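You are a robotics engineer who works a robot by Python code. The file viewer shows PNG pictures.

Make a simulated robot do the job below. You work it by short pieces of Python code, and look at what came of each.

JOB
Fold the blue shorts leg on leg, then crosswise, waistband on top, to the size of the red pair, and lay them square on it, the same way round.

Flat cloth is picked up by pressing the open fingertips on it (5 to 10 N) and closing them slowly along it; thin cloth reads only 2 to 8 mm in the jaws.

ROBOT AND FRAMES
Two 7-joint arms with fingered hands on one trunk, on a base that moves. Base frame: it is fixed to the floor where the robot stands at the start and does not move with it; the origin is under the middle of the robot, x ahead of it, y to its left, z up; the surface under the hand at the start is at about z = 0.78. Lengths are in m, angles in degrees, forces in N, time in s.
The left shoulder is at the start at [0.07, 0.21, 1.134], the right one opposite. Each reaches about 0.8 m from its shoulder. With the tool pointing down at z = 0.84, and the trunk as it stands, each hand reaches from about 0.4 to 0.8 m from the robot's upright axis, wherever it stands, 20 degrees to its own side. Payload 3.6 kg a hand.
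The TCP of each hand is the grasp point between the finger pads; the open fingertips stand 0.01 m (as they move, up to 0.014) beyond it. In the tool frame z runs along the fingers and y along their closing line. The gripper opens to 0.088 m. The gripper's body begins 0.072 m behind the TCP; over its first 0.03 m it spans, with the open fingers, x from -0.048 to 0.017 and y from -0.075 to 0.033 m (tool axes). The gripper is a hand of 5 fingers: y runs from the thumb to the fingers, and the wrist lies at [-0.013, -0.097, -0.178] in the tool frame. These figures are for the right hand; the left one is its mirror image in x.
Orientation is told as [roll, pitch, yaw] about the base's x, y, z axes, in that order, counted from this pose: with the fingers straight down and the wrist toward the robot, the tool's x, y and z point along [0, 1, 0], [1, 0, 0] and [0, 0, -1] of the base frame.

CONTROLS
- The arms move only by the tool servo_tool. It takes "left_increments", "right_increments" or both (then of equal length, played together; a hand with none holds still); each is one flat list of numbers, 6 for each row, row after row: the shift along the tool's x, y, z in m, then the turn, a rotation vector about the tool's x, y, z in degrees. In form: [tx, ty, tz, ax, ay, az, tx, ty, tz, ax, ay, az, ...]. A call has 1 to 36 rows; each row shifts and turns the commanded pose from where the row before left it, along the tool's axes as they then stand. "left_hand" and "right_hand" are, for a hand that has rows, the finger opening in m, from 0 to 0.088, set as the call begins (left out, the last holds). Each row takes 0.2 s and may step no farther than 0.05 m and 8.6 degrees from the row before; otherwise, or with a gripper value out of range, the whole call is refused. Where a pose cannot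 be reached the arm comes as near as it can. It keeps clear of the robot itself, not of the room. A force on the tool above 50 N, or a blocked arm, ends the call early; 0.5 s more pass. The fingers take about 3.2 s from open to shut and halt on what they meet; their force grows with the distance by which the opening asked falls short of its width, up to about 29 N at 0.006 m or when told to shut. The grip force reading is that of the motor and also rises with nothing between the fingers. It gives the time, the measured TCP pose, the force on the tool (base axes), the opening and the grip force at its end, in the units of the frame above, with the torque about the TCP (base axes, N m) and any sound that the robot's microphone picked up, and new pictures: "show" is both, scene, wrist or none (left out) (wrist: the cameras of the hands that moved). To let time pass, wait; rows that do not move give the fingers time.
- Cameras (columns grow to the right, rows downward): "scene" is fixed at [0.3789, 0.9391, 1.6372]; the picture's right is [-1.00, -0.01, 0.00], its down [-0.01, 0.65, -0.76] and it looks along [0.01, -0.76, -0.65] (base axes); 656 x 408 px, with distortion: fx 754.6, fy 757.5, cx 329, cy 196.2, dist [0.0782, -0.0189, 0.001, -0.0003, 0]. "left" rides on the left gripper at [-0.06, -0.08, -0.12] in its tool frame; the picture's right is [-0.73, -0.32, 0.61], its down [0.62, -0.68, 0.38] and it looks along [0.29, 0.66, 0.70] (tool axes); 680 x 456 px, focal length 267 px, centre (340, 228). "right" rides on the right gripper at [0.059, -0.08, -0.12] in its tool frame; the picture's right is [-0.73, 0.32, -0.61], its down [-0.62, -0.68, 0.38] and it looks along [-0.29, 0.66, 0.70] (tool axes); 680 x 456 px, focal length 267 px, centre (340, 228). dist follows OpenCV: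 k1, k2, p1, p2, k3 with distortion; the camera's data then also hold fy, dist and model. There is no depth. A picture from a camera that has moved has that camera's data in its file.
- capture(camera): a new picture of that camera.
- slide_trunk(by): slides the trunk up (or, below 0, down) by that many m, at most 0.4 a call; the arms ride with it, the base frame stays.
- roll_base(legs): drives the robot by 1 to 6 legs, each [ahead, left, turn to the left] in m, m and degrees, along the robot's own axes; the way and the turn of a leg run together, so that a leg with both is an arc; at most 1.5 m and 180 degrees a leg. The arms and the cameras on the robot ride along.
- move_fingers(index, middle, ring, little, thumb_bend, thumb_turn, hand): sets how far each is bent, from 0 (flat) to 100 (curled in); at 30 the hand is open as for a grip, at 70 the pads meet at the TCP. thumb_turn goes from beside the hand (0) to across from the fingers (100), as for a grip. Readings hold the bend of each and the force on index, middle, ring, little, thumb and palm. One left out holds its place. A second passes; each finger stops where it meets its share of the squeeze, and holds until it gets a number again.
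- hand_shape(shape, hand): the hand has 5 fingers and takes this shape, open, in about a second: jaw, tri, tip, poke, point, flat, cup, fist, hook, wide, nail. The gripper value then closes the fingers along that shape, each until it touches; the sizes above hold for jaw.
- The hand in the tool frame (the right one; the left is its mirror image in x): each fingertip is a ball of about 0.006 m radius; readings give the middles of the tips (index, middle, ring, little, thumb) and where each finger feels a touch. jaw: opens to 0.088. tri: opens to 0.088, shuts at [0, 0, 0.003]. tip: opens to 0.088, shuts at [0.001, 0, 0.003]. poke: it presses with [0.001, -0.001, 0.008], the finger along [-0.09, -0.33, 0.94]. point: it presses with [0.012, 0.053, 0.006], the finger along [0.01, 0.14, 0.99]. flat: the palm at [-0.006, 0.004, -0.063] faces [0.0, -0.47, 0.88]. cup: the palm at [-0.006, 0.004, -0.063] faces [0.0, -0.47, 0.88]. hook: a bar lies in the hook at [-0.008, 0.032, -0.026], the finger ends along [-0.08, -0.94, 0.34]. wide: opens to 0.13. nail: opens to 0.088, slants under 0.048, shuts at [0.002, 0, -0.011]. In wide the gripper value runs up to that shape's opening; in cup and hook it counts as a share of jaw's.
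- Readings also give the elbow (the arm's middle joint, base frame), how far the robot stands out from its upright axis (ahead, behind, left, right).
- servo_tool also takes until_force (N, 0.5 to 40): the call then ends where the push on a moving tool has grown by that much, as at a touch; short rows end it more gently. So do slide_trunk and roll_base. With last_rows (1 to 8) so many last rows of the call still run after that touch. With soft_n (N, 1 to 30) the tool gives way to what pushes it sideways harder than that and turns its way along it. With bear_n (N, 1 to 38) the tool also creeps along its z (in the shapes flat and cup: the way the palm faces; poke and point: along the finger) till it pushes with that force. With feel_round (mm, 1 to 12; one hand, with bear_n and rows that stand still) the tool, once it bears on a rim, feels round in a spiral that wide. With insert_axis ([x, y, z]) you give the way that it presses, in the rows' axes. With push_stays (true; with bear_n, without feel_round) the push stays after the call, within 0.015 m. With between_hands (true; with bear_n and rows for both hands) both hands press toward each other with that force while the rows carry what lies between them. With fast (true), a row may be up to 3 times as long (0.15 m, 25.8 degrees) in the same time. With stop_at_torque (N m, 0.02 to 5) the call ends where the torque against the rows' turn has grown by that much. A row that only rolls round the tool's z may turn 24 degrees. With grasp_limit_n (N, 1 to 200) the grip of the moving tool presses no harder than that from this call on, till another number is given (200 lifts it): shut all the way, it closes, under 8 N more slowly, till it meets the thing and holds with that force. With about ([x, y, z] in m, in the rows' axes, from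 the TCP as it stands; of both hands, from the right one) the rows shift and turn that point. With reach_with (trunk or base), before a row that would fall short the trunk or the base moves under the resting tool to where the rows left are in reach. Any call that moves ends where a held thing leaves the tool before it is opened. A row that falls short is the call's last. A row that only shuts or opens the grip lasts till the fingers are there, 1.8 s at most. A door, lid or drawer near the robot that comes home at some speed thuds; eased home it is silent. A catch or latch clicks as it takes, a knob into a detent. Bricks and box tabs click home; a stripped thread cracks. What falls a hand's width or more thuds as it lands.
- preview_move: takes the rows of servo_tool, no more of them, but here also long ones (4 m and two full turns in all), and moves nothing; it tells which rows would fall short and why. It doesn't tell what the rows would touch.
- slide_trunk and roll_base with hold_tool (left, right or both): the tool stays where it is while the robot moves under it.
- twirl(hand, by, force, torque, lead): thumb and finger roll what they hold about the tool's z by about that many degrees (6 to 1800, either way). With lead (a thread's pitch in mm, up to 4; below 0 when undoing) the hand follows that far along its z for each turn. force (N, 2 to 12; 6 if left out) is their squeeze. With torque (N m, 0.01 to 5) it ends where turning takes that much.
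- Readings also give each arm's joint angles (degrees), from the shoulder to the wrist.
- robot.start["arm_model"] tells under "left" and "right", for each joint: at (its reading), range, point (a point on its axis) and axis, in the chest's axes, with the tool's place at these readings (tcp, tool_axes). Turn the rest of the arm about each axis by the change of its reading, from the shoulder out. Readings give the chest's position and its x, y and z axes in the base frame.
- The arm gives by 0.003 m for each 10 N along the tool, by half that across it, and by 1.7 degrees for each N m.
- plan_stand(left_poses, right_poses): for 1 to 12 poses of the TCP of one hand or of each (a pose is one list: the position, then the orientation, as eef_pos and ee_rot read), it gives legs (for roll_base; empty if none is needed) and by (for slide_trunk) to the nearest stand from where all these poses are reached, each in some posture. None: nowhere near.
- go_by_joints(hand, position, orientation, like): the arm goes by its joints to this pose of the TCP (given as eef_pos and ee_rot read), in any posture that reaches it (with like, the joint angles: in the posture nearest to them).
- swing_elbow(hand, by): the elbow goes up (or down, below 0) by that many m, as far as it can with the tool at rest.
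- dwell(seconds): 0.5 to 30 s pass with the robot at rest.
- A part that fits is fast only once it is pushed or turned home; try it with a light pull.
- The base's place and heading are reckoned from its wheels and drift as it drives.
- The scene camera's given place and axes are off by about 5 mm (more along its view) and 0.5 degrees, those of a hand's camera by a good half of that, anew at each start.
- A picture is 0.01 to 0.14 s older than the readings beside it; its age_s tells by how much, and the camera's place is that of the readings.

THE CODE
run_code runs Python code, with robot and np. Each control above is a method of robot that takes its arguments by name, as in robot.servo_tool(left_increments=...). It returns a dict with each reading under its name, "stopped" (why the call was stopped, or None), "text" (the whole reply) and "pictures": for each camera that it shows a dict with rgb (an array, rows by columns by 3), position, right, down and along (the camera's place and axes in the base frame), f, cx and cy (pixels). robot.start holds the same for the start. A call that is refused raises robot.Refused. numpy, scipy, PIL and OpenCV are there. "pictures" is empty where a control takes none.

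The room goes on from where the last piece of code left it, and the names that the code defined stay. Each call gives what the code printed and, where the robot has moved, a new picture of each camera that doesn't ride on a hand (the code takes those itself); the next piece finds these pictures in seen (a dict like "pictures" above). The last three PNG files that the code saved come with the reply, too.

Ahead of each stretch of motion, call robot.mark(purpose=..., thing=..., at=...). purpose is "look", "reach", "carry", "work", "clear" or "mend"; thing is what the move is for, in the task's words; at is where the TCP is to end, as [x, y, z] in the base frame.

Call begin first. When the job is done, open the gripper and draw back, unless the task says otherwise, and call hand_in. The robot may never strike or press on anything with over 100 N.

Request:
begin()

```text
The code runs in /workdir/runs/start0.
time_s: 0.0
left_eef_pos: [0.4515, 0.3461, 1.0447]
left_ee_rot: [-0.1, 0.1, 0.0]
left_contact_force: [0.0, 0.0, 0.0]
left_moment: [0.0, 0.0, 0.0]
left_gripper_width: 0.0878
left_finger_force: 0.0
left_shape: jaw
left_bend: [30.0, 30.0, 30.0, 30.0, 30.0, 97.0]
left_finger forces: [0.0, 0.0, 0.0, 0.1, 0.0, 0.0]
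left_fingertips: [[-0.0045, 0.0486, 0.0017], [0.0093, 0.0494, 0.0031], [0.0236, 0.0494, -0.0004], [0.0356, 0.0479, -0.0163], [-0.0006, -0.0499, 0.0009]]
left_joint angles: [141.3, 85.5, -124.9, 124.5, 78.9, -72.4, 40.4]
left_elbow: [0.113, 0.514, 1.161]
right_eef_pos: [0.5675, -0.0287, 0.9759]
right_ee_rot: [-0.1, 0.1, 0.0]
right_contact_force: [0.0, 0.0, 0.0]
right_moment: [0.0, 0.0, 0.0]
right_gripper_width: 0.0878
right_finger_force: 0.2
right_shape: jaw
right_bend: [30.0, 30.0, 30.0, 30.0, 30.0, 97.0]
right_finger forces: [0.0, 0.1, 0.0, 0.1, 0.0, 0.0]
right_fingertips: [[0.0049, 0.0486, 0.0012], [-0.0092, 0.0499, 0.0024], [-0.0232, 0.0495, -0.0005], [-0.0358, 0.0483, -0.0158], [0.0001, -0.0504, 0.0013]]
right_joint angles: [108.9, 22.6, -109.7, 99.1, -112.5, 67.5, -96.0]
right_elbow: [0.351, -0.303, 1.219]
trunk travel left (down, up): [-0.67, 0.27]
robot x, y, heading: [-0.0004, -0.0001, 0.0]
stands out: [0.63, 0.27, 0.58, 0.37]
chest position: [0.0029, 0.0014, 1.1335]
chest axes: [[1.0, 0.0, -0.0026], [0.0, 1.0, -0.0012], [0.0026, 0.0012, 1.0]]
at 0 s; pictures: scene
```

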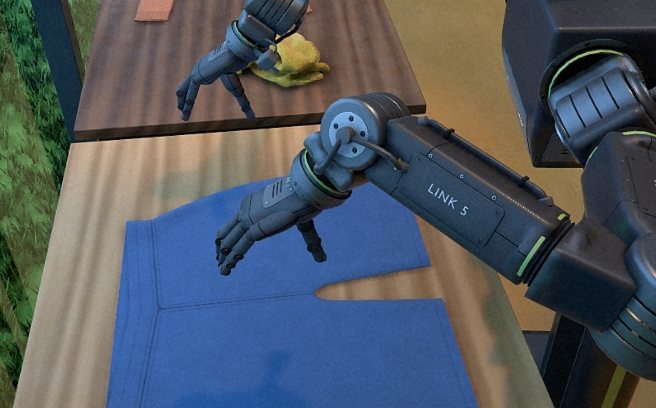

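```python
from PIL import Image
import numpy as np, json
def save(p,name,scale=1):
    im=Image.fromarray(p['rgb'])
    if scale!=1: im=im.resize((int(im.width*scale),int(im.height*scale)),Image.LANCZOS)
    im.save(name)
print(robot.start.keys())
P={}
for c in ['scene','left','right']:
    r=robot.capture(camera=c)
    print(r.keys())
    p=r['pictures'][c]; P[c]=p
    print({k:v for k,v in p.items() if k!='rgb'})
    save(p,c+'0.png',2)
print(robot.start['arm_model'])
print([m for m in dir(robot) if not m.startswith('_')])
```

```text
dict_keys(['stopped', 'text', 'time_s', 'left_eef_pos', 'left_ee_rot', 'left_contact_force', 'left_moment', 'left_gripper_width', 'left_finger_force', 'left_shape', 'left_bend', 'left_finger forces', 'left_fingertips', 'left_joint angles', 'left_elbow', 'right_eef_pos', 'right_ee_rot', 'right_contact_force', 'right_moment', 'right_gripper_width', 'right_finger_force', 'right_shape', 'right_bend', 'right_finger forces', 'right_fingertips', 'right_joint angles', 'right_elbow', 'trunk travel left (down, up)', 'robot x, y, heading', 'stands out', 'chest position', 'chest axes', 'pictures', 'arm_model'])
dict_keys(['stopped', 'text', 'taken', 'pictures'])
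{'position': array([0.3789, 0.9391, 1.6372]), 'right': array([-1.    , -0.0098,  0.    ]), 'down': array([-0.0063,  0.6493, -0.7605]), 'along': array([ 0.0074, -0.7605, -0.6493]), 'f': 754.6, 'cx': 329.0, 'cy': 196.2, 'fy': 757.5, 'dist': array([ 0.0782, -0.0189,  0.001 , -0.0003,  0.    ]), 'model': 'radial', 'age_s': 0.131}
dict_keys(['stopped', 'text', 'taken', 'pictures'])
{'position': array([0.3724, 0.2856, 1.1647]), 'right': array([-0.3241, -0.7279, -0.6042]), 'down': array([-0.6819,  0.6225, -0.384 ]), 'along': array([ 0.6556,  0.2876, -0.6982]), 'f': 267.0, 'cx': 340.0, 'cy': 228.0, 'age_s': 0.132}
dict_keys(['stopped', 'text', 'taken', 'pictures'])
{'position': array([0.4878, 0.0313, 1.0963]), 'right': array([ 0.3242, -0.7241,  0.6087]), 'down': array([-0.6818, -0.6249, -0.3802]), 'along': array([ 0.6557, -0.2918, -0.6964]), 'f': 267.0, 'cx': 340.0, 'cy': 228.0, 'age_s': 0.12}
{'left': {'at': [141.29, 85.51, -124.87, 124.45, 78.86, -72.41, 40.36], 'range': [[-66.0, 170.0], [-23.0, 147.0], [-147.0, 147.0], [2.0, 144.0], [-164.0, 164.0], [-81.0, 81.0], [-172.0, 172.0]], 'point': [[0.0671, 0.141, 0.0005], [0.0671, 0.2089, 0.0006], [0.0716, 0.3007, 0.0063], [0.1099, 0.5128, 0.028], [0.1978, 0.4782, 0.0526], [0.3486, 0.356, 0.0918], [0.3819, 0.356, 0.048]], 'axis': [[0.0, -1.0, -0.0012], [-0.7819, -0.0008, 0.6234], [-0.0488, -0.9969, -0.0624], [0.2861, 0.0459, -0.9571], [-0.7615, 0.6172, -0.198], [-0.5154, -0.7618, -0.3925], [-0.6048, -0.0011, 0.7964]], 'slides': [False, False, False, False, False, False, False], 'tcp': [0.4462, 0.3436, -0.0857], 'tool_axes': [[-0.0004, 1.0, 0.0011], [1.0, 0.0004, 0.0038], [0.0038, 0.0011, -1.0]]}, 'right': {'at': [108.87, 22.63, -109.72, 99.11, -112.48, 67.47, -96.05], 'range': [[-66.0, 170.0], [-23.0, 147.0], [-147.0, 147.0], [2.0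, 144.0], [-164.0, 164.0], [-81.0, 81.0], [-172.0, 172.0]], 'point': [[0.0671, -0.1437, 0.0001], [0.0671, -0.2117, 0.0001], [0.1474, -0.2471, 0.0277], [0.348, -0.3045, 0.0863], [0.4039, -0.2259, 0.0712], [0.465, -0.0439, 0.0227], [0.4982, -0.0438, -0.0211]], 'axis': [[0.0, -1.0, -0.0012], [0.3258, 0.0011, -0.9454], [0.8726, -0.3852, 0.3002], [-0.1839, 0.3103, 0.9327], [0.3085, 0.9191, -0.245], [-0.792, 0.1056, -0.6013], [0.6048, 0.0016, -0.7964]], 'slides': [False, False, False, False, False, False, False], 'tcp': [0.5625, -0.031, -0.1547], 'tool_axes': [[-0.0008, 1.0, 0.0014], [1.0, 0.0008, 0.0037], [0.0037, 0.0014, -1.0]]}}
['Refused', 'start']
at 0 s; pictures: scene0.png, left0.png, right0.png
```

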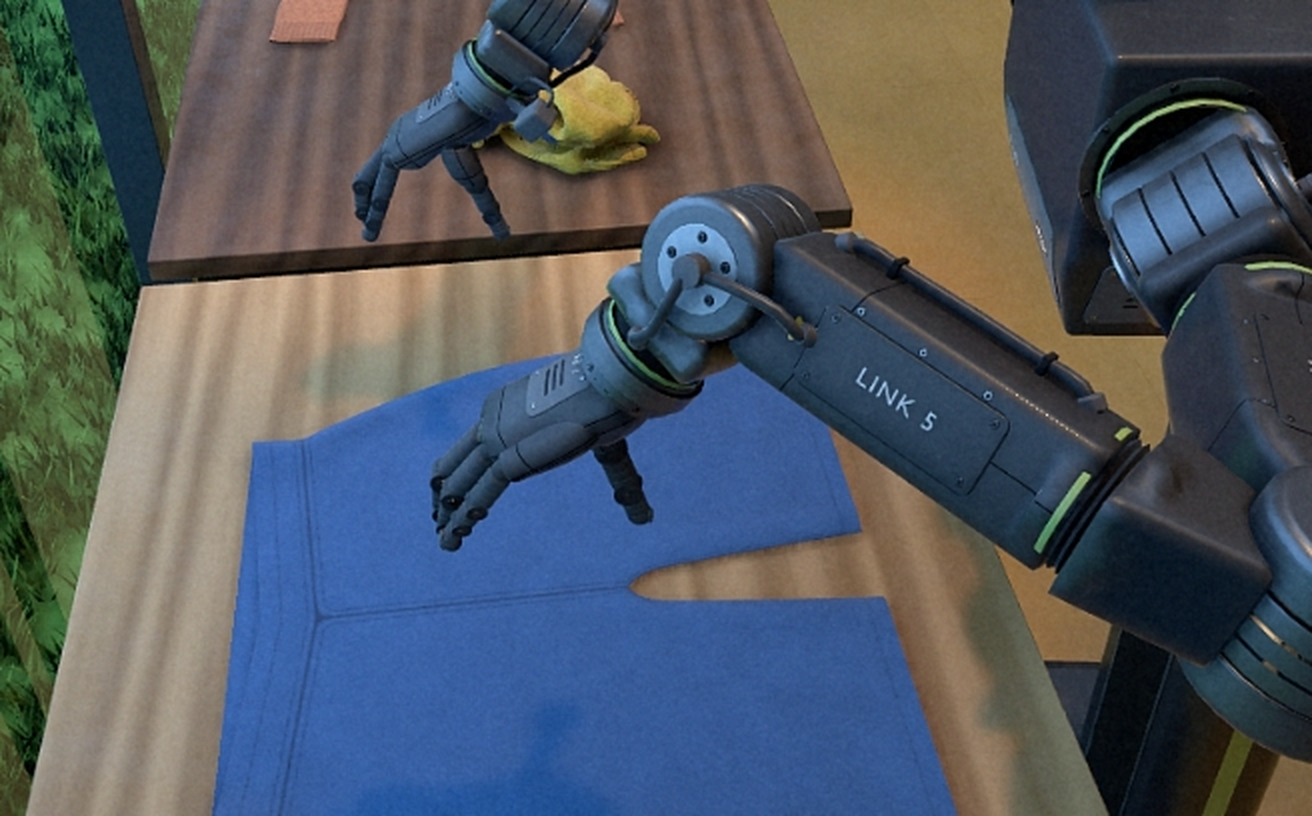

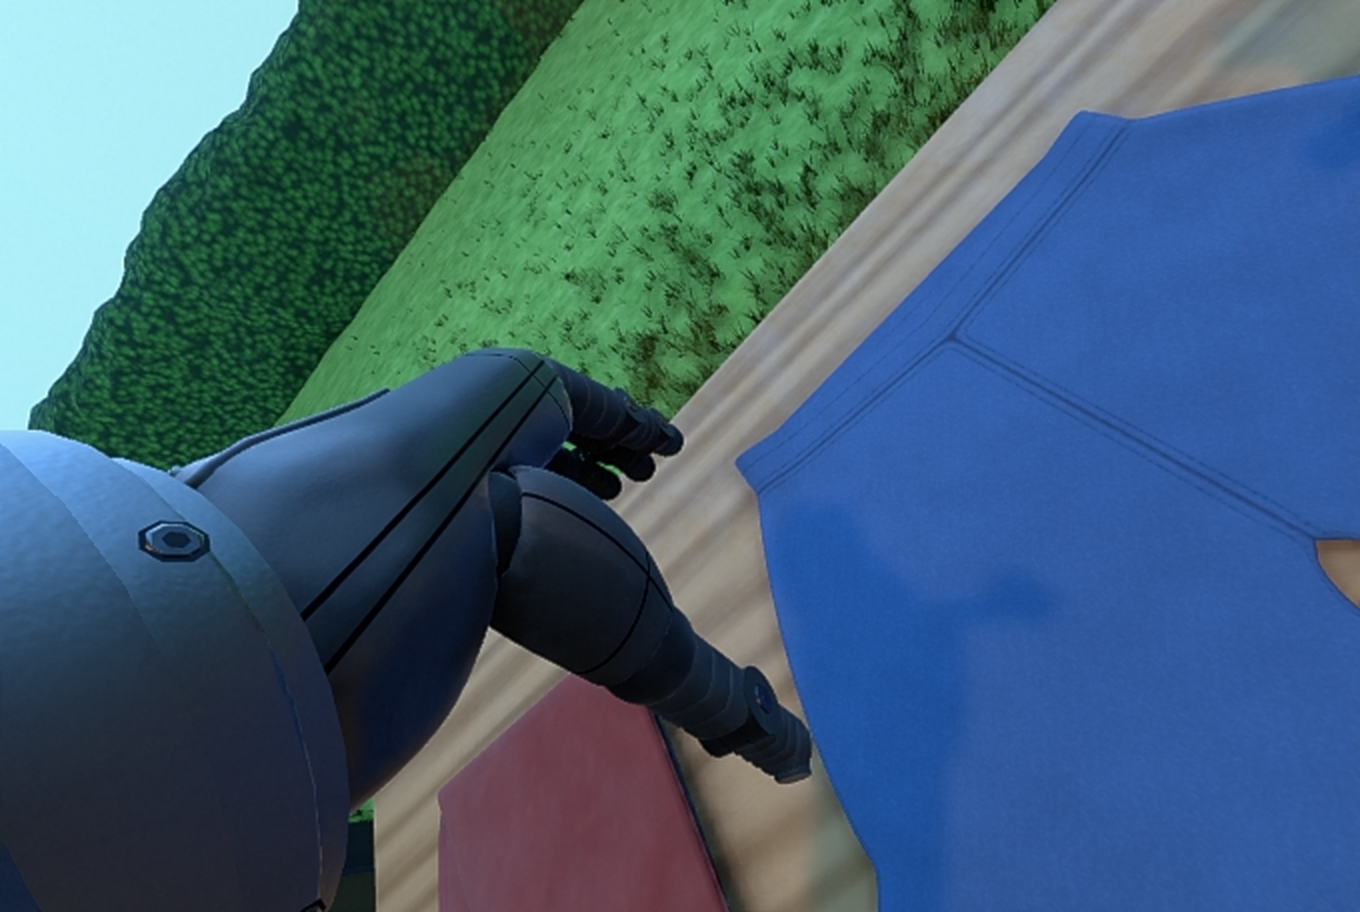

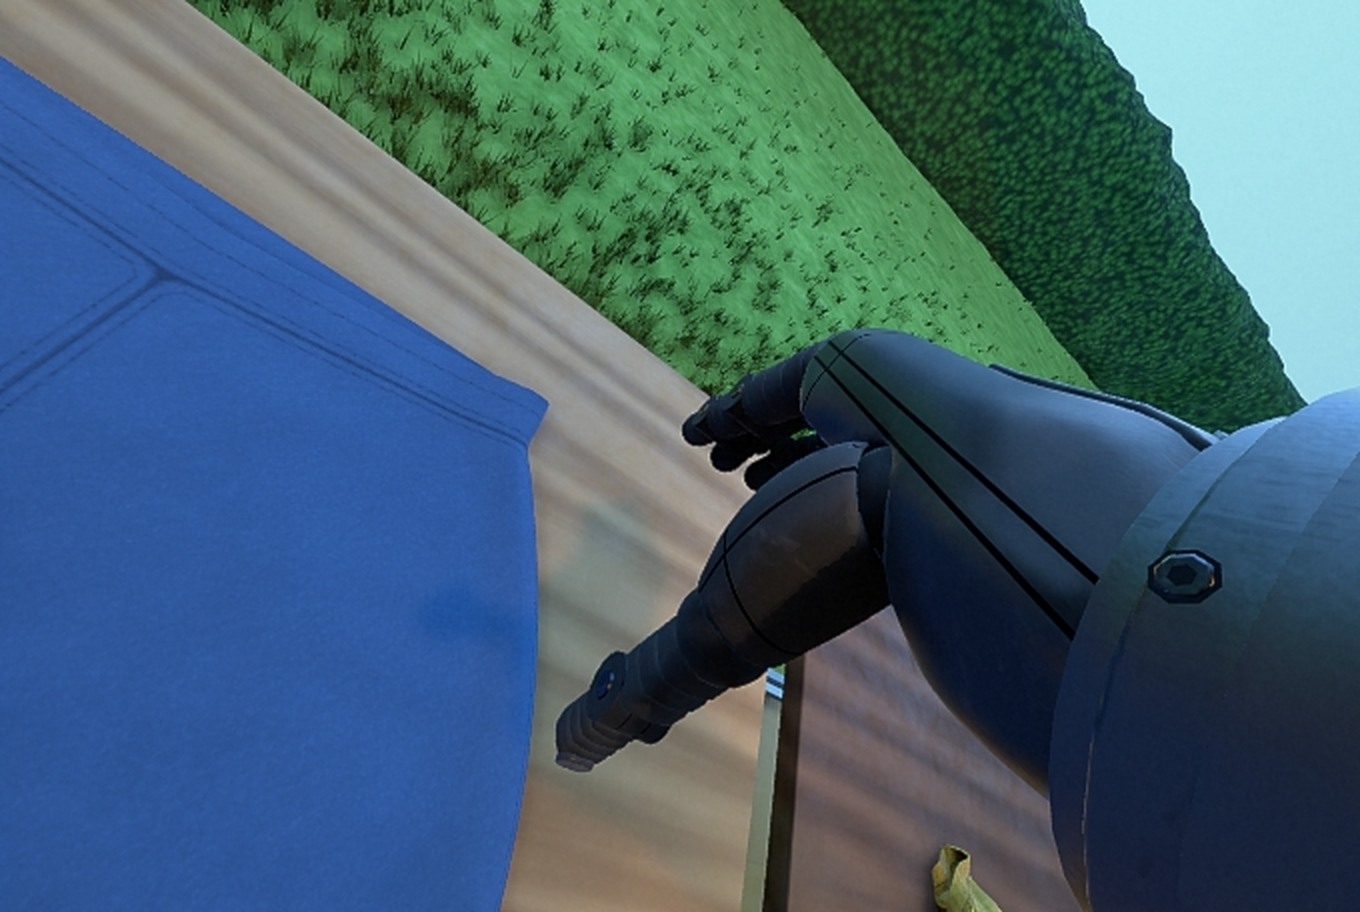

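```python
import cv2
from PIL import ImageDraw
def proj(p,X):
    X=np.asarray(X,float); d=X-p['position']
    x=d@p['right']; y=d@p['down']; z=d@p['along']
    z=np.where(z<1e-3,np.nan,z)
    a=x/z;b=y/z
    if 'dist' in p:
        k1,k2,p1,p2,k3=p['dist']; r2=a*a+b*b
        s=1+k1*r2+k2*r2*r2+k3*r2**3
        s=np.where(r2>1.0,np.nan,s)
        a,b=a*s+2*p1*a*b+p2*(r2+2*a*a), b*s+p1*(r2+2*b*b)+2*p2*a*b
    return np.stack([p['cx']+p['f']*a,p['cy']+p.get('fy',p['f'])*b],-1)
def ray(p,u,v):
    if 'dist' in p:
        K=np.array([[p['f'],0,p['cx']],[0,p['fy'],p['cy']],[0,0,1]])
        a,b=cv2.undistortPoints(np.array([[[u,v]]],float),K,np.array(p['dist']))[0,0]
    else: a=(u-p['cx'])/p['f']; b=(v-p['cy'])/p['f']
    d=p['along']+a*p['right']+b*p['down']
    return d/np.linalg.norm(d)
def hit(p,u,v,z=0.78):
    d=ray(p,u,v); t=(z-p['position'][2])/d[2]; return p['position']+t*d
def tri(obs):
    A=np.zeros((3,3));b=np.zeros(3)
    for p,u,v in obs:
        d=ray(p,u,v);M=np.eye(3)-np.outer(d,d);A+=M;b+=M@p['position']
    X=np.linalg.solve(A,b)
    return X,[np.round(proj(p,X)-[u,v],1) for p,u,v in obs]
def ortho(p,name=None,z=0.78,xr=(0.1,0.9),yr=(-0.4,0.9),s=1000,grid=0.05,marks=()):
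    xs=np.arange(xr[1],xr[0],-1/s); ys=np.arange(yr[1],yr[0],-1/s)
    Y,X=np.meshgrid(ys,xs)
    uv=proj(p,np.stack([X,Y,np.full_like(X,z)],-1)); uv=np.nan_to_num(uv,nan=-10).astype(np.float32)
    o=cv2.remap(p['rgb'],uv[...,0],uv[...,1],cv2.INTER_CUBIC)
    im=Image.fromarray(o); d=ImageDraw.Draw(im,'RGBA')
    if grid:
        for x in np.arange(np.ceil(xr[0]/grid)*grid,xr[1]+1e-6,grid):
            d.line([(0,(xr[1]-x)*s),(im.width,(xr[1]-x)*s)],fill=(255,255,255,60)); d.text((2,(xr[1]-x)*s),'%.2f'%x,fill=(255,255,0))
        for y in np.arange(np.ceil(yr[0]/grid)*grid,yr[1]+1e-6,grid):
            d.line([((yr[1]-y)*s,0),((yr[1]-y)*s,im.height)],fill=(255,255,255,60)); d.text(((yr[1]-y)*s+2,2),'%.2f'%y,fill=(255,255,0))
    for m in marks:
        cx,cy=(yr[1]-m[1])*s,(xr[1]-m[0])*s
        d.ellipse([cx-3,cy-3,cx+3,cy+3],outline=(0,255,0))
    if name: im.save(name)
    return im
print(tri([(P['scene'],318/2,617/2),(P['left'],955/2,338/2),(P['right'],166/2,277/2)]))
print(tri([(P['left'],955/2,338/2),(P['right'],166/2,277/2)]))
print(tri([(P['scene'],253/2,443/2),(P['left'],1082/2,111/2),(P['right'],548/2,404/2)]))
print(tri([(P['scene'],630/2,587/2),(P['left'],1316/2,542/2)]))
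for c in P: ortho(P[c],'o_'+c+'.png')
```

```text
(array([0.63816954, 0.19499701, 0.7845378 ]), [array([-0.6, -1. ]), array([-2.3, -0.2]), array([-1.6,  3.5])])
(array([0.63728017, 0.19411631, 0.78736884]), [array([-1.8, -1.2]), array([-1.8,  2.9])])
(array([0.72534025, 0.01230225, 0.7910209 ]), [array([-1.2, -1.3]), array([-0.7, -0. ]), array([-1.9,  1.7])])
(array([0.41076464, 0.16180503, 0.78070172]), [array([-2. , -0.4]), array([2.9, 2.8])])
at 0 s; pictures: o_scene.png, o_left.png, o_right.png
```

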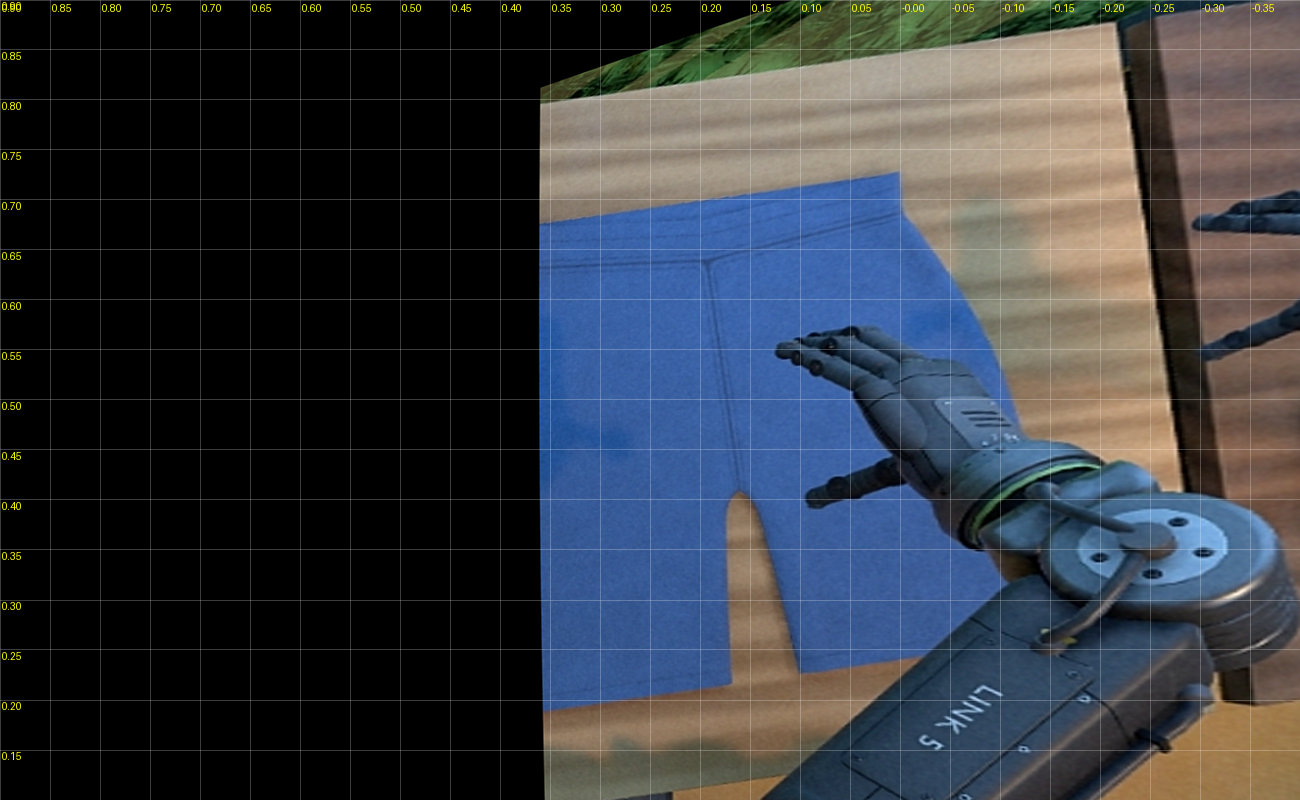

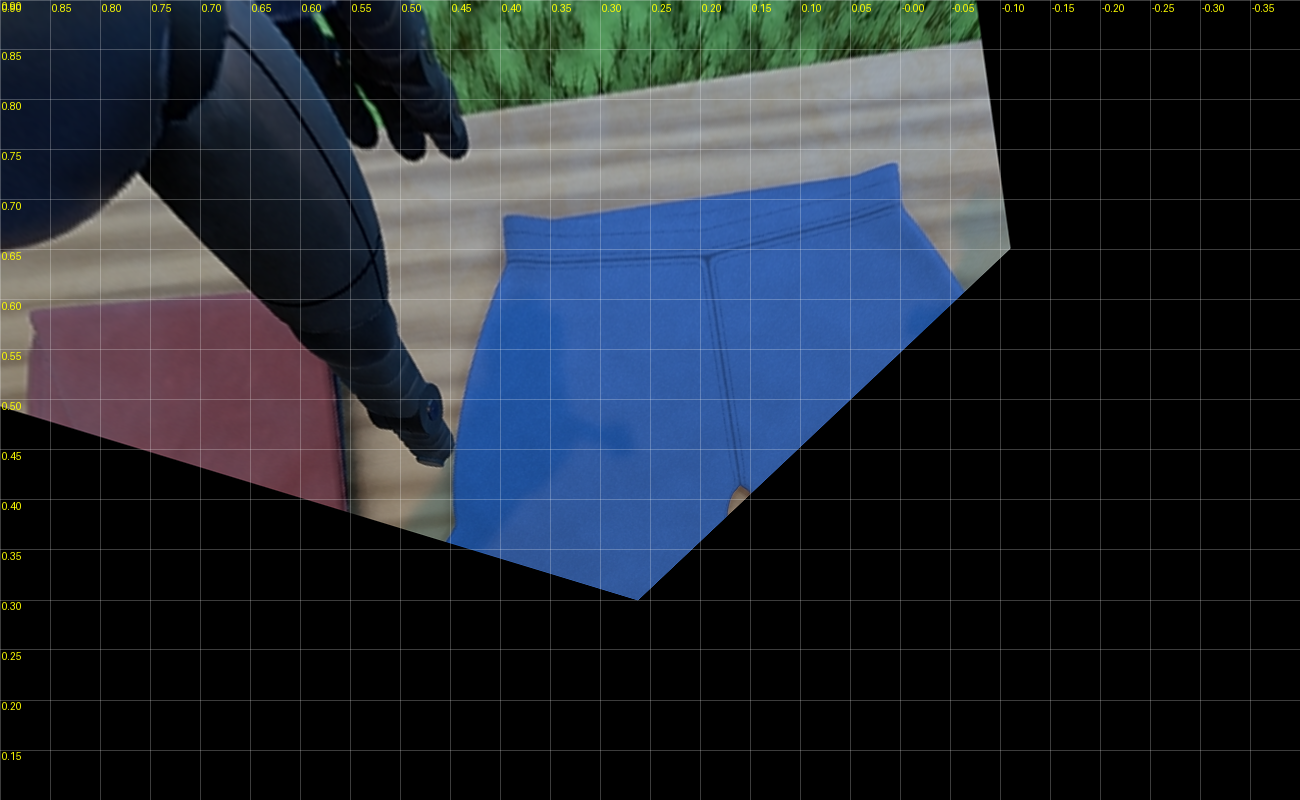

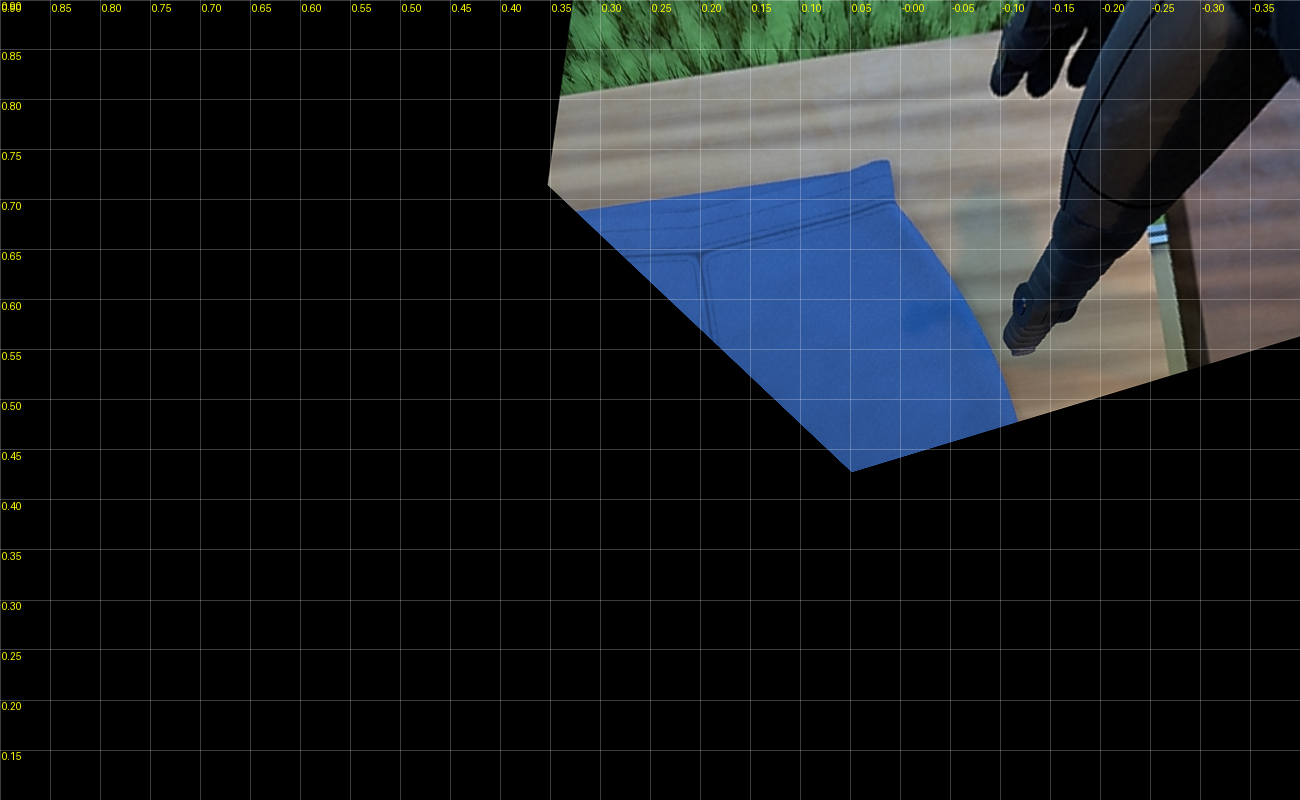

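```python
def avg(c,n=8):
    ps=[robot.capture(camera=c)['pictures'][c] for i in range(n)]
    p=dict(ps[0]); p['rgb']=np.mean([q['rgb'] for q in ps],0).astype(np.uint8); p['f32']=np.mean([q['rgb'] for q in ps],0); return p
pl=avg('left')
a=pl['f32'][320:456,190:400]
a=np.clip((a-a.min())/(np.percentile(a,90)-a.min()),0,1)**0.9*255
Image.fromarray(a.astype(np.uint8)).resize((210*6,136*6),Image.BICUBIC).save('z.png')
g=pl['f32'][...,0]; hp=g-cv2.GaussianBlur(g,(0,0),4)
q=dict(pl); q['rgb']=np.repeat(np.clip(128+hp*18,0,255)[...,None],3,-1).astype(np.uint8)
ortho(q,'z2.png',z=0.795,xr=(0.3,0.7),yr=(0.5,0.95),s=2500,grid=0)
```

```text
at 0 s; pictures: z.png, z2.png
```

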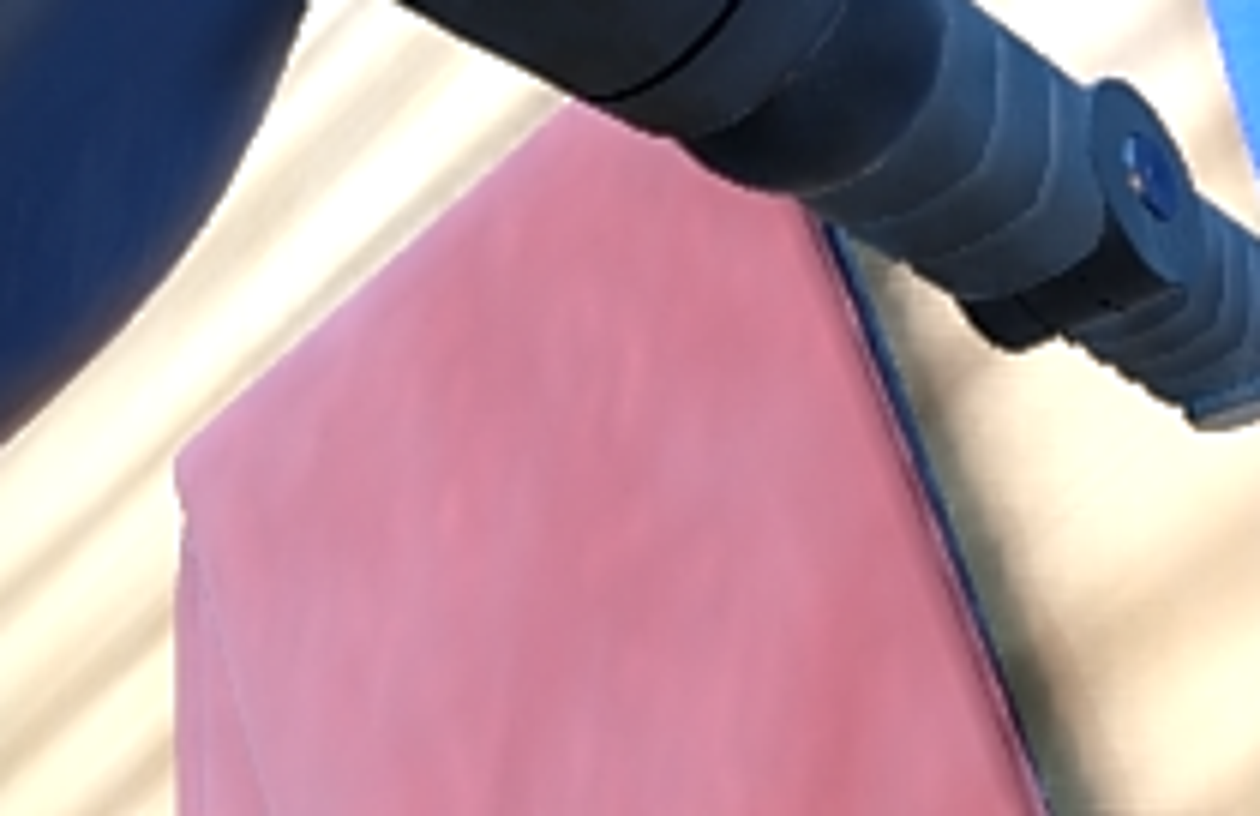

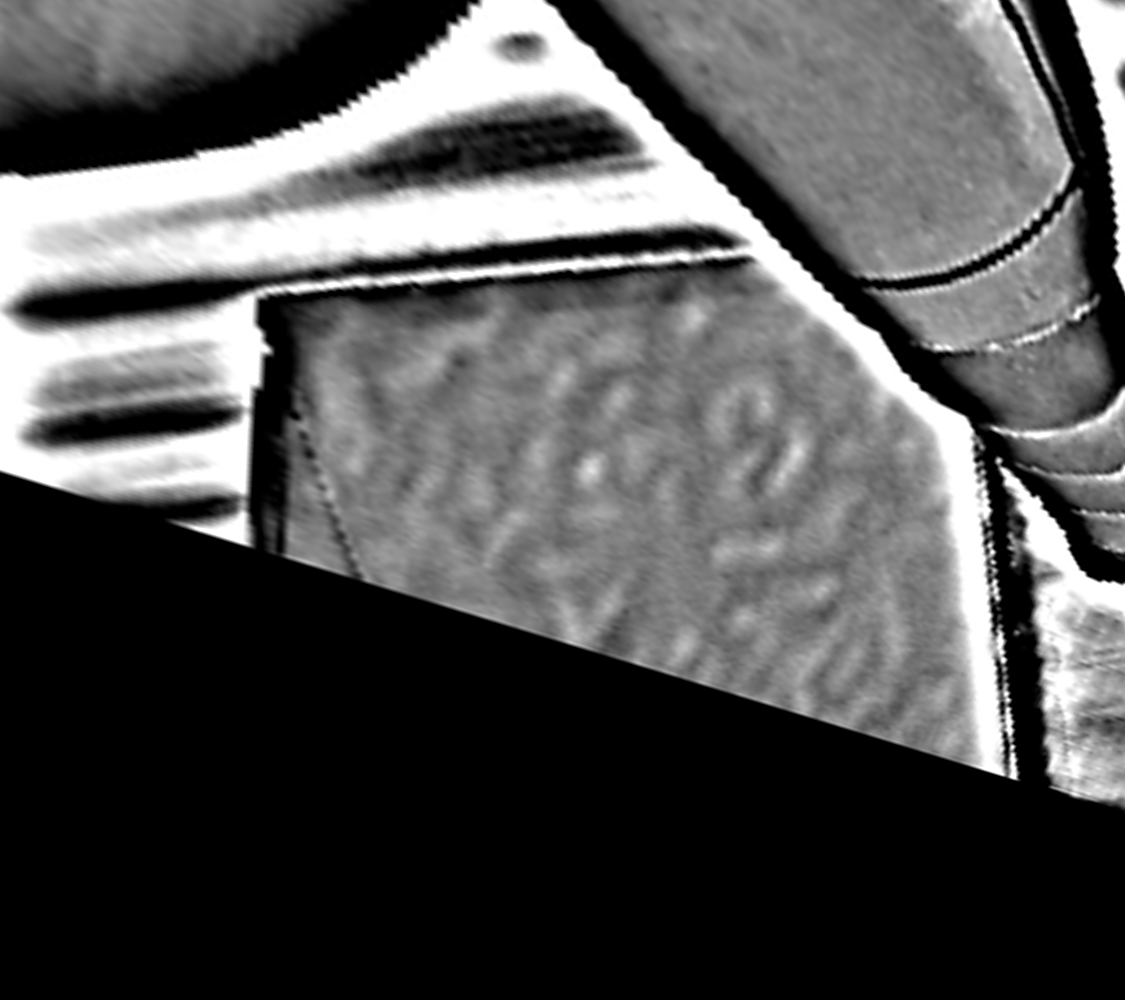

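```python
from scipy.spatial.transform import Rotation as Rot, Slerp
R0=np.array([[0,1,0],[1,0,0],[0,0,-1.]]).T
def Rof(rpy): return Rot.from_euler('xyz',rpy,degrees=True).as_matrix()@R0
def rpyof(R): return Rot.from_matrix(R@R0.T).as_euler('xyz',degrees=True)
def Rz(a): return Rot.from_euler('z',a,degrees=True).as_matrix()
def Rx(a): return Rot.from_euler('x',a,degrees=True).as_matrix()
def Ry(a): return Rot.from_euler('y',a,degrees=True).as_matrix()
S=dict(robot.start)
def pose(h,s=None):
    s=s or S
    return np.array(s[h+'_eef_pos'],float),Rof(s[h+'_ee_rot'])
def rows(start,poses):
    p,R=start; out=[]
    for q,Q in poses:
        out+=list(R.T@(np.array(q)-p))+list(Rot.from_matrix(R.T@Q).as_rotvec(degrees=True)); p,R=np.array(q),Q
    return [float(x) for x in out]
def interp(a,b,n):
    sl=Slerp([0,1],Rot.from_matrix([a[1],b[1]]))
    return [(np.array(a[0])+(np.array(b[0])-a[0])*t,sl(t).as_matrix()) for t in np.arange(1,n+1)/n]
def pv(L=None,Rr=None):
    kw={}
    if L: kw['left_increments']=rows(pose('left'),L)
    if Rr: kw['right_increments']=rows(pose('right'),Rr)
    try:
        r=robot.preview_move(**kw); return r
    except robot.Refused as e: return {'text':'REFUSED '+str(e)}
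A=lambda *a: np.array(a,float)
r=pv(L=[(A(.36,0,.9),Rof([0,0,-60])),(A(.36,-.27,.79),Rof([0,0,-90])),(A(.36,0,1.0),Rof([0,0,-90])),(A(.36,.29,.82),Rx(-30)@Rof([0,0,-90]))],
     Rr=[(A(.7,-.2,.9),Rof([0,0,10])),(A(.8,-.18,.79),Rof([0,0,20])),(A(.8,0,.95),Rof([0,0,20])),(A(.8,.19,.82),Rof([0,0,20]))])
print(r)
for zz in [0.79]:
  for yw in [0,30,60,90]:
    out=[]
    for x in [0.7,0.75,0.8,0.85]:
        r=pv(Rr=[(A(x,-.2,zz),Rof([0,0,yw]))]); out.append((x,r['text'][:150]))
    print(yw,out)
```

```text
{'stopped': None, 'text': 'right hand would fall short: row 2, 3, 4 (row 2: joint 7 at its end (1 is at the shoulder); short by 0.094 m and 6.0 degrees; no clear posture reaches the last pose from here; it does with the base 0.141 m ahead and 0.141 to the left and the trunk moved by -0.15; with reach_with the robot looks for a place from which the rows are in reach)\nleft fingertips at the last pose, as now bent (base frame): [[0.354, 0.246, 0.843], [0.368, 0.244, 0.843], [0.382, 0.246, 0.846], [0.395, 0.256, 0.859], [0.359, 0.332, 0.795]]\nright fingertips at the last pose, as now bent (base frame): [[0.843, 0.211, 0.819], [0.849, 0.198, 0.818], [0.854, 0.185, 0.821], [0.856, 0.172, 0.837], [0.752, 0.172, 0.82]]', 'right hand would fall short': 'row 2, 3, 4 (row 2: joint 7 at its end (1 is at the shoulder); short by 0.094 m and 6.0 degrees; no clear posture reaches the last pose from here; it does with the base 0.141 m ahead and 0.141 to the left and the trunk moved by -0.15; with reach_with the robot looks for a place from which the rows are in reach)', 'left fingertips at the last pose, as now bent (base frame)': [[0.354, 0.246, 0.843], [0.368, 0.244, 0.843], [0.382, 0.246, 0.846], [0.395, 0.256, 0.859], [0.359, 0.332, 0.795]], 'right fingertips at the last pose, as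 now bent (base frame)': [[0.843, 0.211, 0.819], [0.849, 0.198, 0.818], [0.854, 0.185, 0.821], [0.856, 0.172, 0.837], [0.752, 0.172, 0.82]], 'pictures': {}}
0 [(0.7, 'every row is in reach\nright fingertips at the last pose, as now bent (base frame): [[0.748, -0.196, 0.789], [0.749, -0.21, 0.788], [0.749, -0.224, 0.7'), (0.75, 'right hand would fall short: row 1 (row 1: joint 7 at its end (1 is at the shoulder); short by 0.006 m and 0.0 degrees; the last pose is in reach with'), (0.8, 'right hand would fall short: row 1 (row 1: the arm is stretched; short by 0.068 m and 0.0 degrees; no clear posture reaches the last pose from here; i'), (0.85, 'right hand would fall short: row 1 (row 1: the arm is stretched; short by 0.124 m and 0.0 degrees; no clear posture reaches the last pose from here; i')]
30 [(0.7, 'right hand would fall short: row 1 (row 1: joint 7 at its end (1 is at the shoulder); short by 0.042 m and 4.0 degrees; another posture of the arm rea'), (0.75, 'right hand would fall short: row 1 (row 1: joint 7 at its end (1 is at the shoulder); short by 0.075 m and 7.0 degrees; no clear posture reaches the l'), (0.8, 'right hand would fall short: row 1 (row 1: joint 7 at its end (1 is at the shoulder); short by 0.112 m and 10.0 degrees; no clear posture reaches the '), (0.85, 'right hand would fall short: row 1 (row 1: joint 7 at its end (1 is at the shoulder); short by 0.153 m and 12.0 degrees; no clear posture reaches the ')]
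60 [(0.7, 'right hand would fall short: row 1 (row 1: joint 7 at its end (1 is at the shoulder); short by 0.116 m and 24.0 degrees; the last pose is in reach wit'), (0.75, 'right hand would fall short: row 1 (row 1: joint 7 at its end (1 is at the shoulder); short by 0.141 m and 27.0 degrees; no clear posture reaches the '), (0.8, 'right hand would fall short: row 1 (row 1: joint 7 at its end (1 is at the shoulder); short by 0.169 m and 30.0 degrees; no clear posture reaches the '), (0.85, 'right hand would fall short: row 1 (row 1: joint 7 at its end (1 is at the shoulder); short by 0.201 m and 32.0 degrees; no clear posture reaches the ')]
90 [(0.7, 'right hand would fall short: row 1 (row 1: joint 7 at its end (1 is at the shoulder); short by 0.158 m and 50.0 degrees; no clear posture reaches the '), (0.75, 'right hand would fall short: row 1 (row 1: joint 7 at its end (1 is at the shoulder); short by 0.18 m and 52.0 degrees; no clear posture reaches the l'), (0.8, 'right hand would fall short: row 1 (row 1: joint 7 at its end (1 is at the shoulder); short by 0.207 m and 54.0 degrees; no clear posture reaches the '), (0.85, 'right hand would fall short: row 1 (row 1: joint 7 at its end (1 is at the shoulder); short by 0.236 m and 56.0 degrees; no clear posture reaches the ')]
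at 0 s; pictures: scene
```

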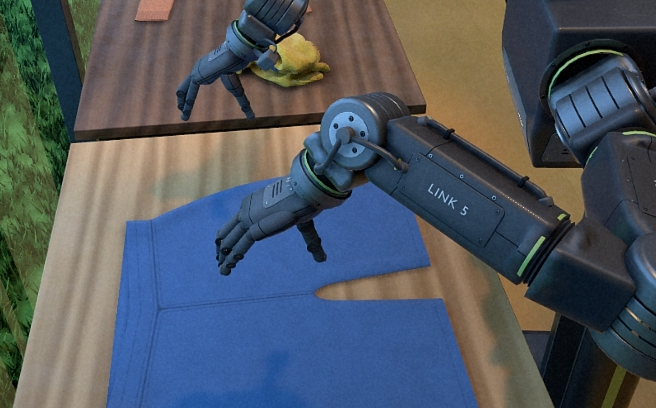

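```python
AM=robot.start['arm_model']
def rodr(a,t):
    K=np.array([[0,-a[2],a[1]],[a[2],0,-a[0]],[-a[1],a[0],0]]); return np.eye(3)+np.sin(t)*K+(1-np.cos(t))*K@K
MD={}
for h in AM:
    m=AM[h]; ax=np.array(m['axis']); ax/=np.linalg.norm(ax,axis=1)[:,None]
    T=np.array(m['tool_axes']).T; U,_,Vt=np.linalg.svd(T)
    MD[h]=dict(at=np.array(m['at']),rng=np.array(m['range']),pt=np.array(m['point']),ax=ax,tcp=np.array(m['tcp']),T=U@Vt)
def fk(h,q):
    m=MD[h]; R=np.eye(3); t=np.zeros(3); pts=[];axs=[]
    for i in range(7):
        p=R@m['pt'][i]+t; a=R@m['ax'][i]; pts.append(p); axs.append(a)
        Q=rodr(a,np.radians(q[i]-m['at'][i])); R=Q@R; t=Q@(t-p)+p
    return R@m['tcp']+t,R@m['T'],np.array(pts),np.array(axs)
def ik(h,p,R,q0,it=60,marg=3,center=0.0):
    m=MD[h]; q=np.array(q0,float); lo=m['rng'][:,0]+marg; hi=m['rng'][:,1]-marg
    for k in range(it):
        x,T,pts,axs=fk(h,q)
        e=np.r_[p-x,0.25*Rot.from_matrix(R@T.T).as_rotvec()]
        if np.linalg.norm(e)<2e-4: break
        J=np.vstack([np.cross(axs,x-pts).T,0.25*axs.T])
        w=np.ones(7)
        for _ in range(3):
            Jw=J*w; dq=w*(Jw.T@np.linalg.solve(Jw@Jw.T+4e-4*np.eye(6),e))
            bad=((q<=lo+1e-6)&(dq<0))|((q>=hi-1e-6)&(dq>0))
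            if not bad.any(): break
            w[bad]=0
        dq=np.degrees(dq); s=np.abs(dq).max()
        if s>20: dq*=20/s
        q=np.clip(q+dq,lo,hi)
    x,T,pts,axs=fk(h,q)
    return q,np.linalg.norm(p-x),np.degrees(np.linalg.norm(Rot.from_matrix(R@T.T).as_rotvec())),pts
np.set_printoptions(precision=3,suppress=True,linewidth=200)
for h in MD:
    x,T,pts,axs=fk(h,[0,0,0,2,0,0,0]); print(h,x,'\n',pts,'\n',axs,'\n',T)
rng=np.random.default_rng(0)
def sols(h,p,R,n=12):
    out=[]
    for i in range(n):
        q0=rng.uniform(MD[h]['rng'][:,0],MD[h]['rng'][:,1])
        q,e,a,pts=ik(h,p,R,q0)
        if e<0.002 and a<1: out.append((q,pts[3]))
    return out
for q,el in sols('right',A(.65,-.2,-.34),Rof([0,0,0]),30): print(np.round(q),el)
```

```text
left [ 0.057  0.197 -0.8  ] 
 [[ 0.067  0.141  0.001]
 [ 0.067  0.209  0.001]
 [ 0.067  0.209 -0.092]
 [ 0.097  0.209 -0.306]
 [ 0.071  0.209 -0.4  ]
 [ 0.079  0.21  -0.598]
 [ 0.081  0.21  -0.653]] 
 [[ 0.    -1.    -0.001]
 [ 1.    -0.     0.003]
 [-0.002 -0.001  1.   ]
 [-0.    -1.    -0.001]
 [-0.037 -0.001  0.999]
 [-0.    -1.    -0.001]
 [-0.037 -0.001  0.999]] 
 [[ 0.     0.821 -0.571]
 [ 1.     0.     0.001]
 [ 0.001 -0.571 -0.821]]
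right [ 0.057 -0.198 -0.8  ] 
 [[ 0.067 -0.144  0.   ]
 [ 0.067 -0.212 -0.   ]
 [ 0.067 -0.212 -0.092]
 [ 0.097 -0.211 -0.307]
 [ 0.071 -0.211 -0.401]
 [ 0.079 -0.211 -0.599]
 [ 0.081 -0.211 -0.654]] 
 [[ 0.    -1.    -0.001]
 [-1.    -0.    -0.003]
 [ 0.002  0.001 -1.   ]
 [-0.    -1.    -0.001]
 [ 0.037  0.001 -0.999]
 [ 0.    -1.    -0.001]
 [ 0.037  0.001 -0.999]] 
 [[-0.     0.821 -0.572]
 [ 1.     0.001  0.001]
 [ 0.001 -0.572 -0.821]]
[  45.   26.  -41.   74. -153.   66. -150.] [ 0.285 -0.327 -0.185]
[  54.   32.  -59.   74. -144.   60. -140.] [ 0.297 -0.353 -0.149]
[  90.   32. -123.   74. -121.   36. -111.] [ 0.341 -0.352 -0.016]
[  96.   27. -135.   74. -117.   30. -105.] [ 0.35  -0.334  0.01 ]
[ 40. -18.  27.  74. 161.  69. 159.] [ 0.277 -0.128 -0.209]
[ 36.  -6.   8.  74.  -6. -72.  -6.] [ 0.27  -0.185 -0.231]
[ 100.   23. -144.   74.   65.  -25.   81.] [ 0.355 -0.317  0.026]
[ 36.   4.  -5.  74.   4. -73.   4.] [ 0.269 -0.23  -0.232]
[ 100.   23. -144.   74. -115.   25.  -99.] [ 0.355 -0.317  0.026]
at 0 s; pictures: none, as the robot has not moved
```

```python
def hity(p,u,v,y):
    d=ray(p,u,v); t=(y-p['position'][1])/d[1]; return p['position']+t*d
ps=avg('scene')
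for nm,uv in dict(chest_bot=(1068,332),chest_front=(1005,70),chest_top=(1060,60),col_front_top=(1118,632),col_front_bot=(1070,816),col2=(1168,660),col3=(1280,760)).items():
    print(nm,[hity(ps,uv[0]/2,uv[1]/2,y) for y in (0.14,0.06,0,-0.06,-0.14)])
print('base',[hit(ps,1043/2,662/2,z) for z in (0.1,0.2,0.3)])
a=np.clip((ps['f32'][:,440:]/255)**0.55*255,0,255).astype(np.uint8)
Image.fromarray(a).resize((216*3,408*3),Image.BICUBIC).save('z.png')
TH=8.0
def uv(p): return Rz(-TH)@np.array(p)
def B(u,v,z): return Rz(TH)@A(u,v,z)
for nm,(p,x,y) in dict(tabFR=(ps,141,286),tabNear=(ps,1000,550),tabNear2=(ps,1108,814),tabFar=(ps,28,814),wR=(ps,253,443),hemRi=(ps,861,531),hemLi=(ps,887,597),hemL=(ps,955,814),hemR=(ps,830,432),crotch=(ps,630,587),tabL=(pl,374,810),tabL2=(pl,376,910)).items():
    X=hit(p,x/2,y/2,0.782); print(nm,X,uv(X))
```

```text
chest_bot [array([0.113, 0.14 , 1.01 ]), array([0.086, 0.06 , 0.947]), array([0.066, 0.   , 0.9  ]), array([ 0.046, -0.06 ,  0.853]), array([ 0.02, -0.14,  0.79])]
chest_front [array([0.184, 0.14 , 1.203]), array([0.164, 0.06 , 1.16 ]), array([ 0.15 , -0.   ,  1.128]), array([ 0.135, -0.06 ,  1.095]), array([ 0.116, -0.14 ,  1.052])]
chest_top [array([0.153, 0.14 , 1.21 ]), array([0.131, 0.06 , 1.167]), array([0.114, 0.   , 1.135]), array([ 0.097, -0.06 ,  1.103]), array([ 0.074, -0.14 ,  1.06 ])]
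col_front_top [array([0.022, 0.14 , 0.709]), array([-0.014,  0.06 ,  0.616]), array([-0.041,  0.   ,  0.547]), array([-0.068, -0.06 ,  0.477]), array([-0.103, -0.14 ,  0.384])]
col_front_bot [array([0.017, 0.14 , 0.461]), array([-0.019,  0.06 ,  0.343]), array([-0.046,  0.   ,  0.255]), array([-0.073, -0.06 ,  0.166]), array([-0.11 , -0.14 ,  0.049])]
col2 [array([-0.024,  0.14 ,  0.676]), array([-0.064,  0.06 ,  0.58 ]), array([-0.095,  0.   ,  0.508]), array([-0.125, -0.06 ,  0.436]), array([-0.165, -0.14 ,  0.34 ])]
col3 [array([-0.145,  0.14 ,  0.548]), array([-0.197,  0.06 ,  0.439]), array([-0.237,  0.   ,  0.358]), array([-0.276, -0.06 ,  0.276]), array([-0.328, -0.14 ,  0.167])]
base [array([-0.106, -0.333,  0.1  ]), array([-0.074, -0.25 ,  0.2  ]), array([-0.043, -0.167,  0.3  ])]
tabFR [ 0.877 -0.212  0.782] [ 0.839 -0.332  0.782]
tabNear [0.122 0.122 0.782] [0.138 0.104 0.782]
tabNear2 [0.091 0.356 0.782] [0.14  0.34  0.782]
tabFar [0.793 0.361 0.782] [0.836 0.247 0.782]
wR [0.726 0.005 0.782] [ 0.72  -0.096  0.782]
hemRi [0.227 0.103 0.782] [0.239 0.07  0.782]
hemLi [0.214 0.172 0.782] [0.236 0.14  0.782]
hemL [0.19  0.358 0.782] [0.238 0.328 0.782]
hemR [ 0.243 -0.013  0.782] [ 0.239 -0.046  0.782]
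crotch [0.408 0.164 0.782] [0.426 0.105 0.782]
tabL [0.618 0.991 0.782] [0.75  0.895 0.782]
tabL2 [0.519 0.978 0.782] [0.65  0.896 0.782]
at 0 s; pictures: z.png
```

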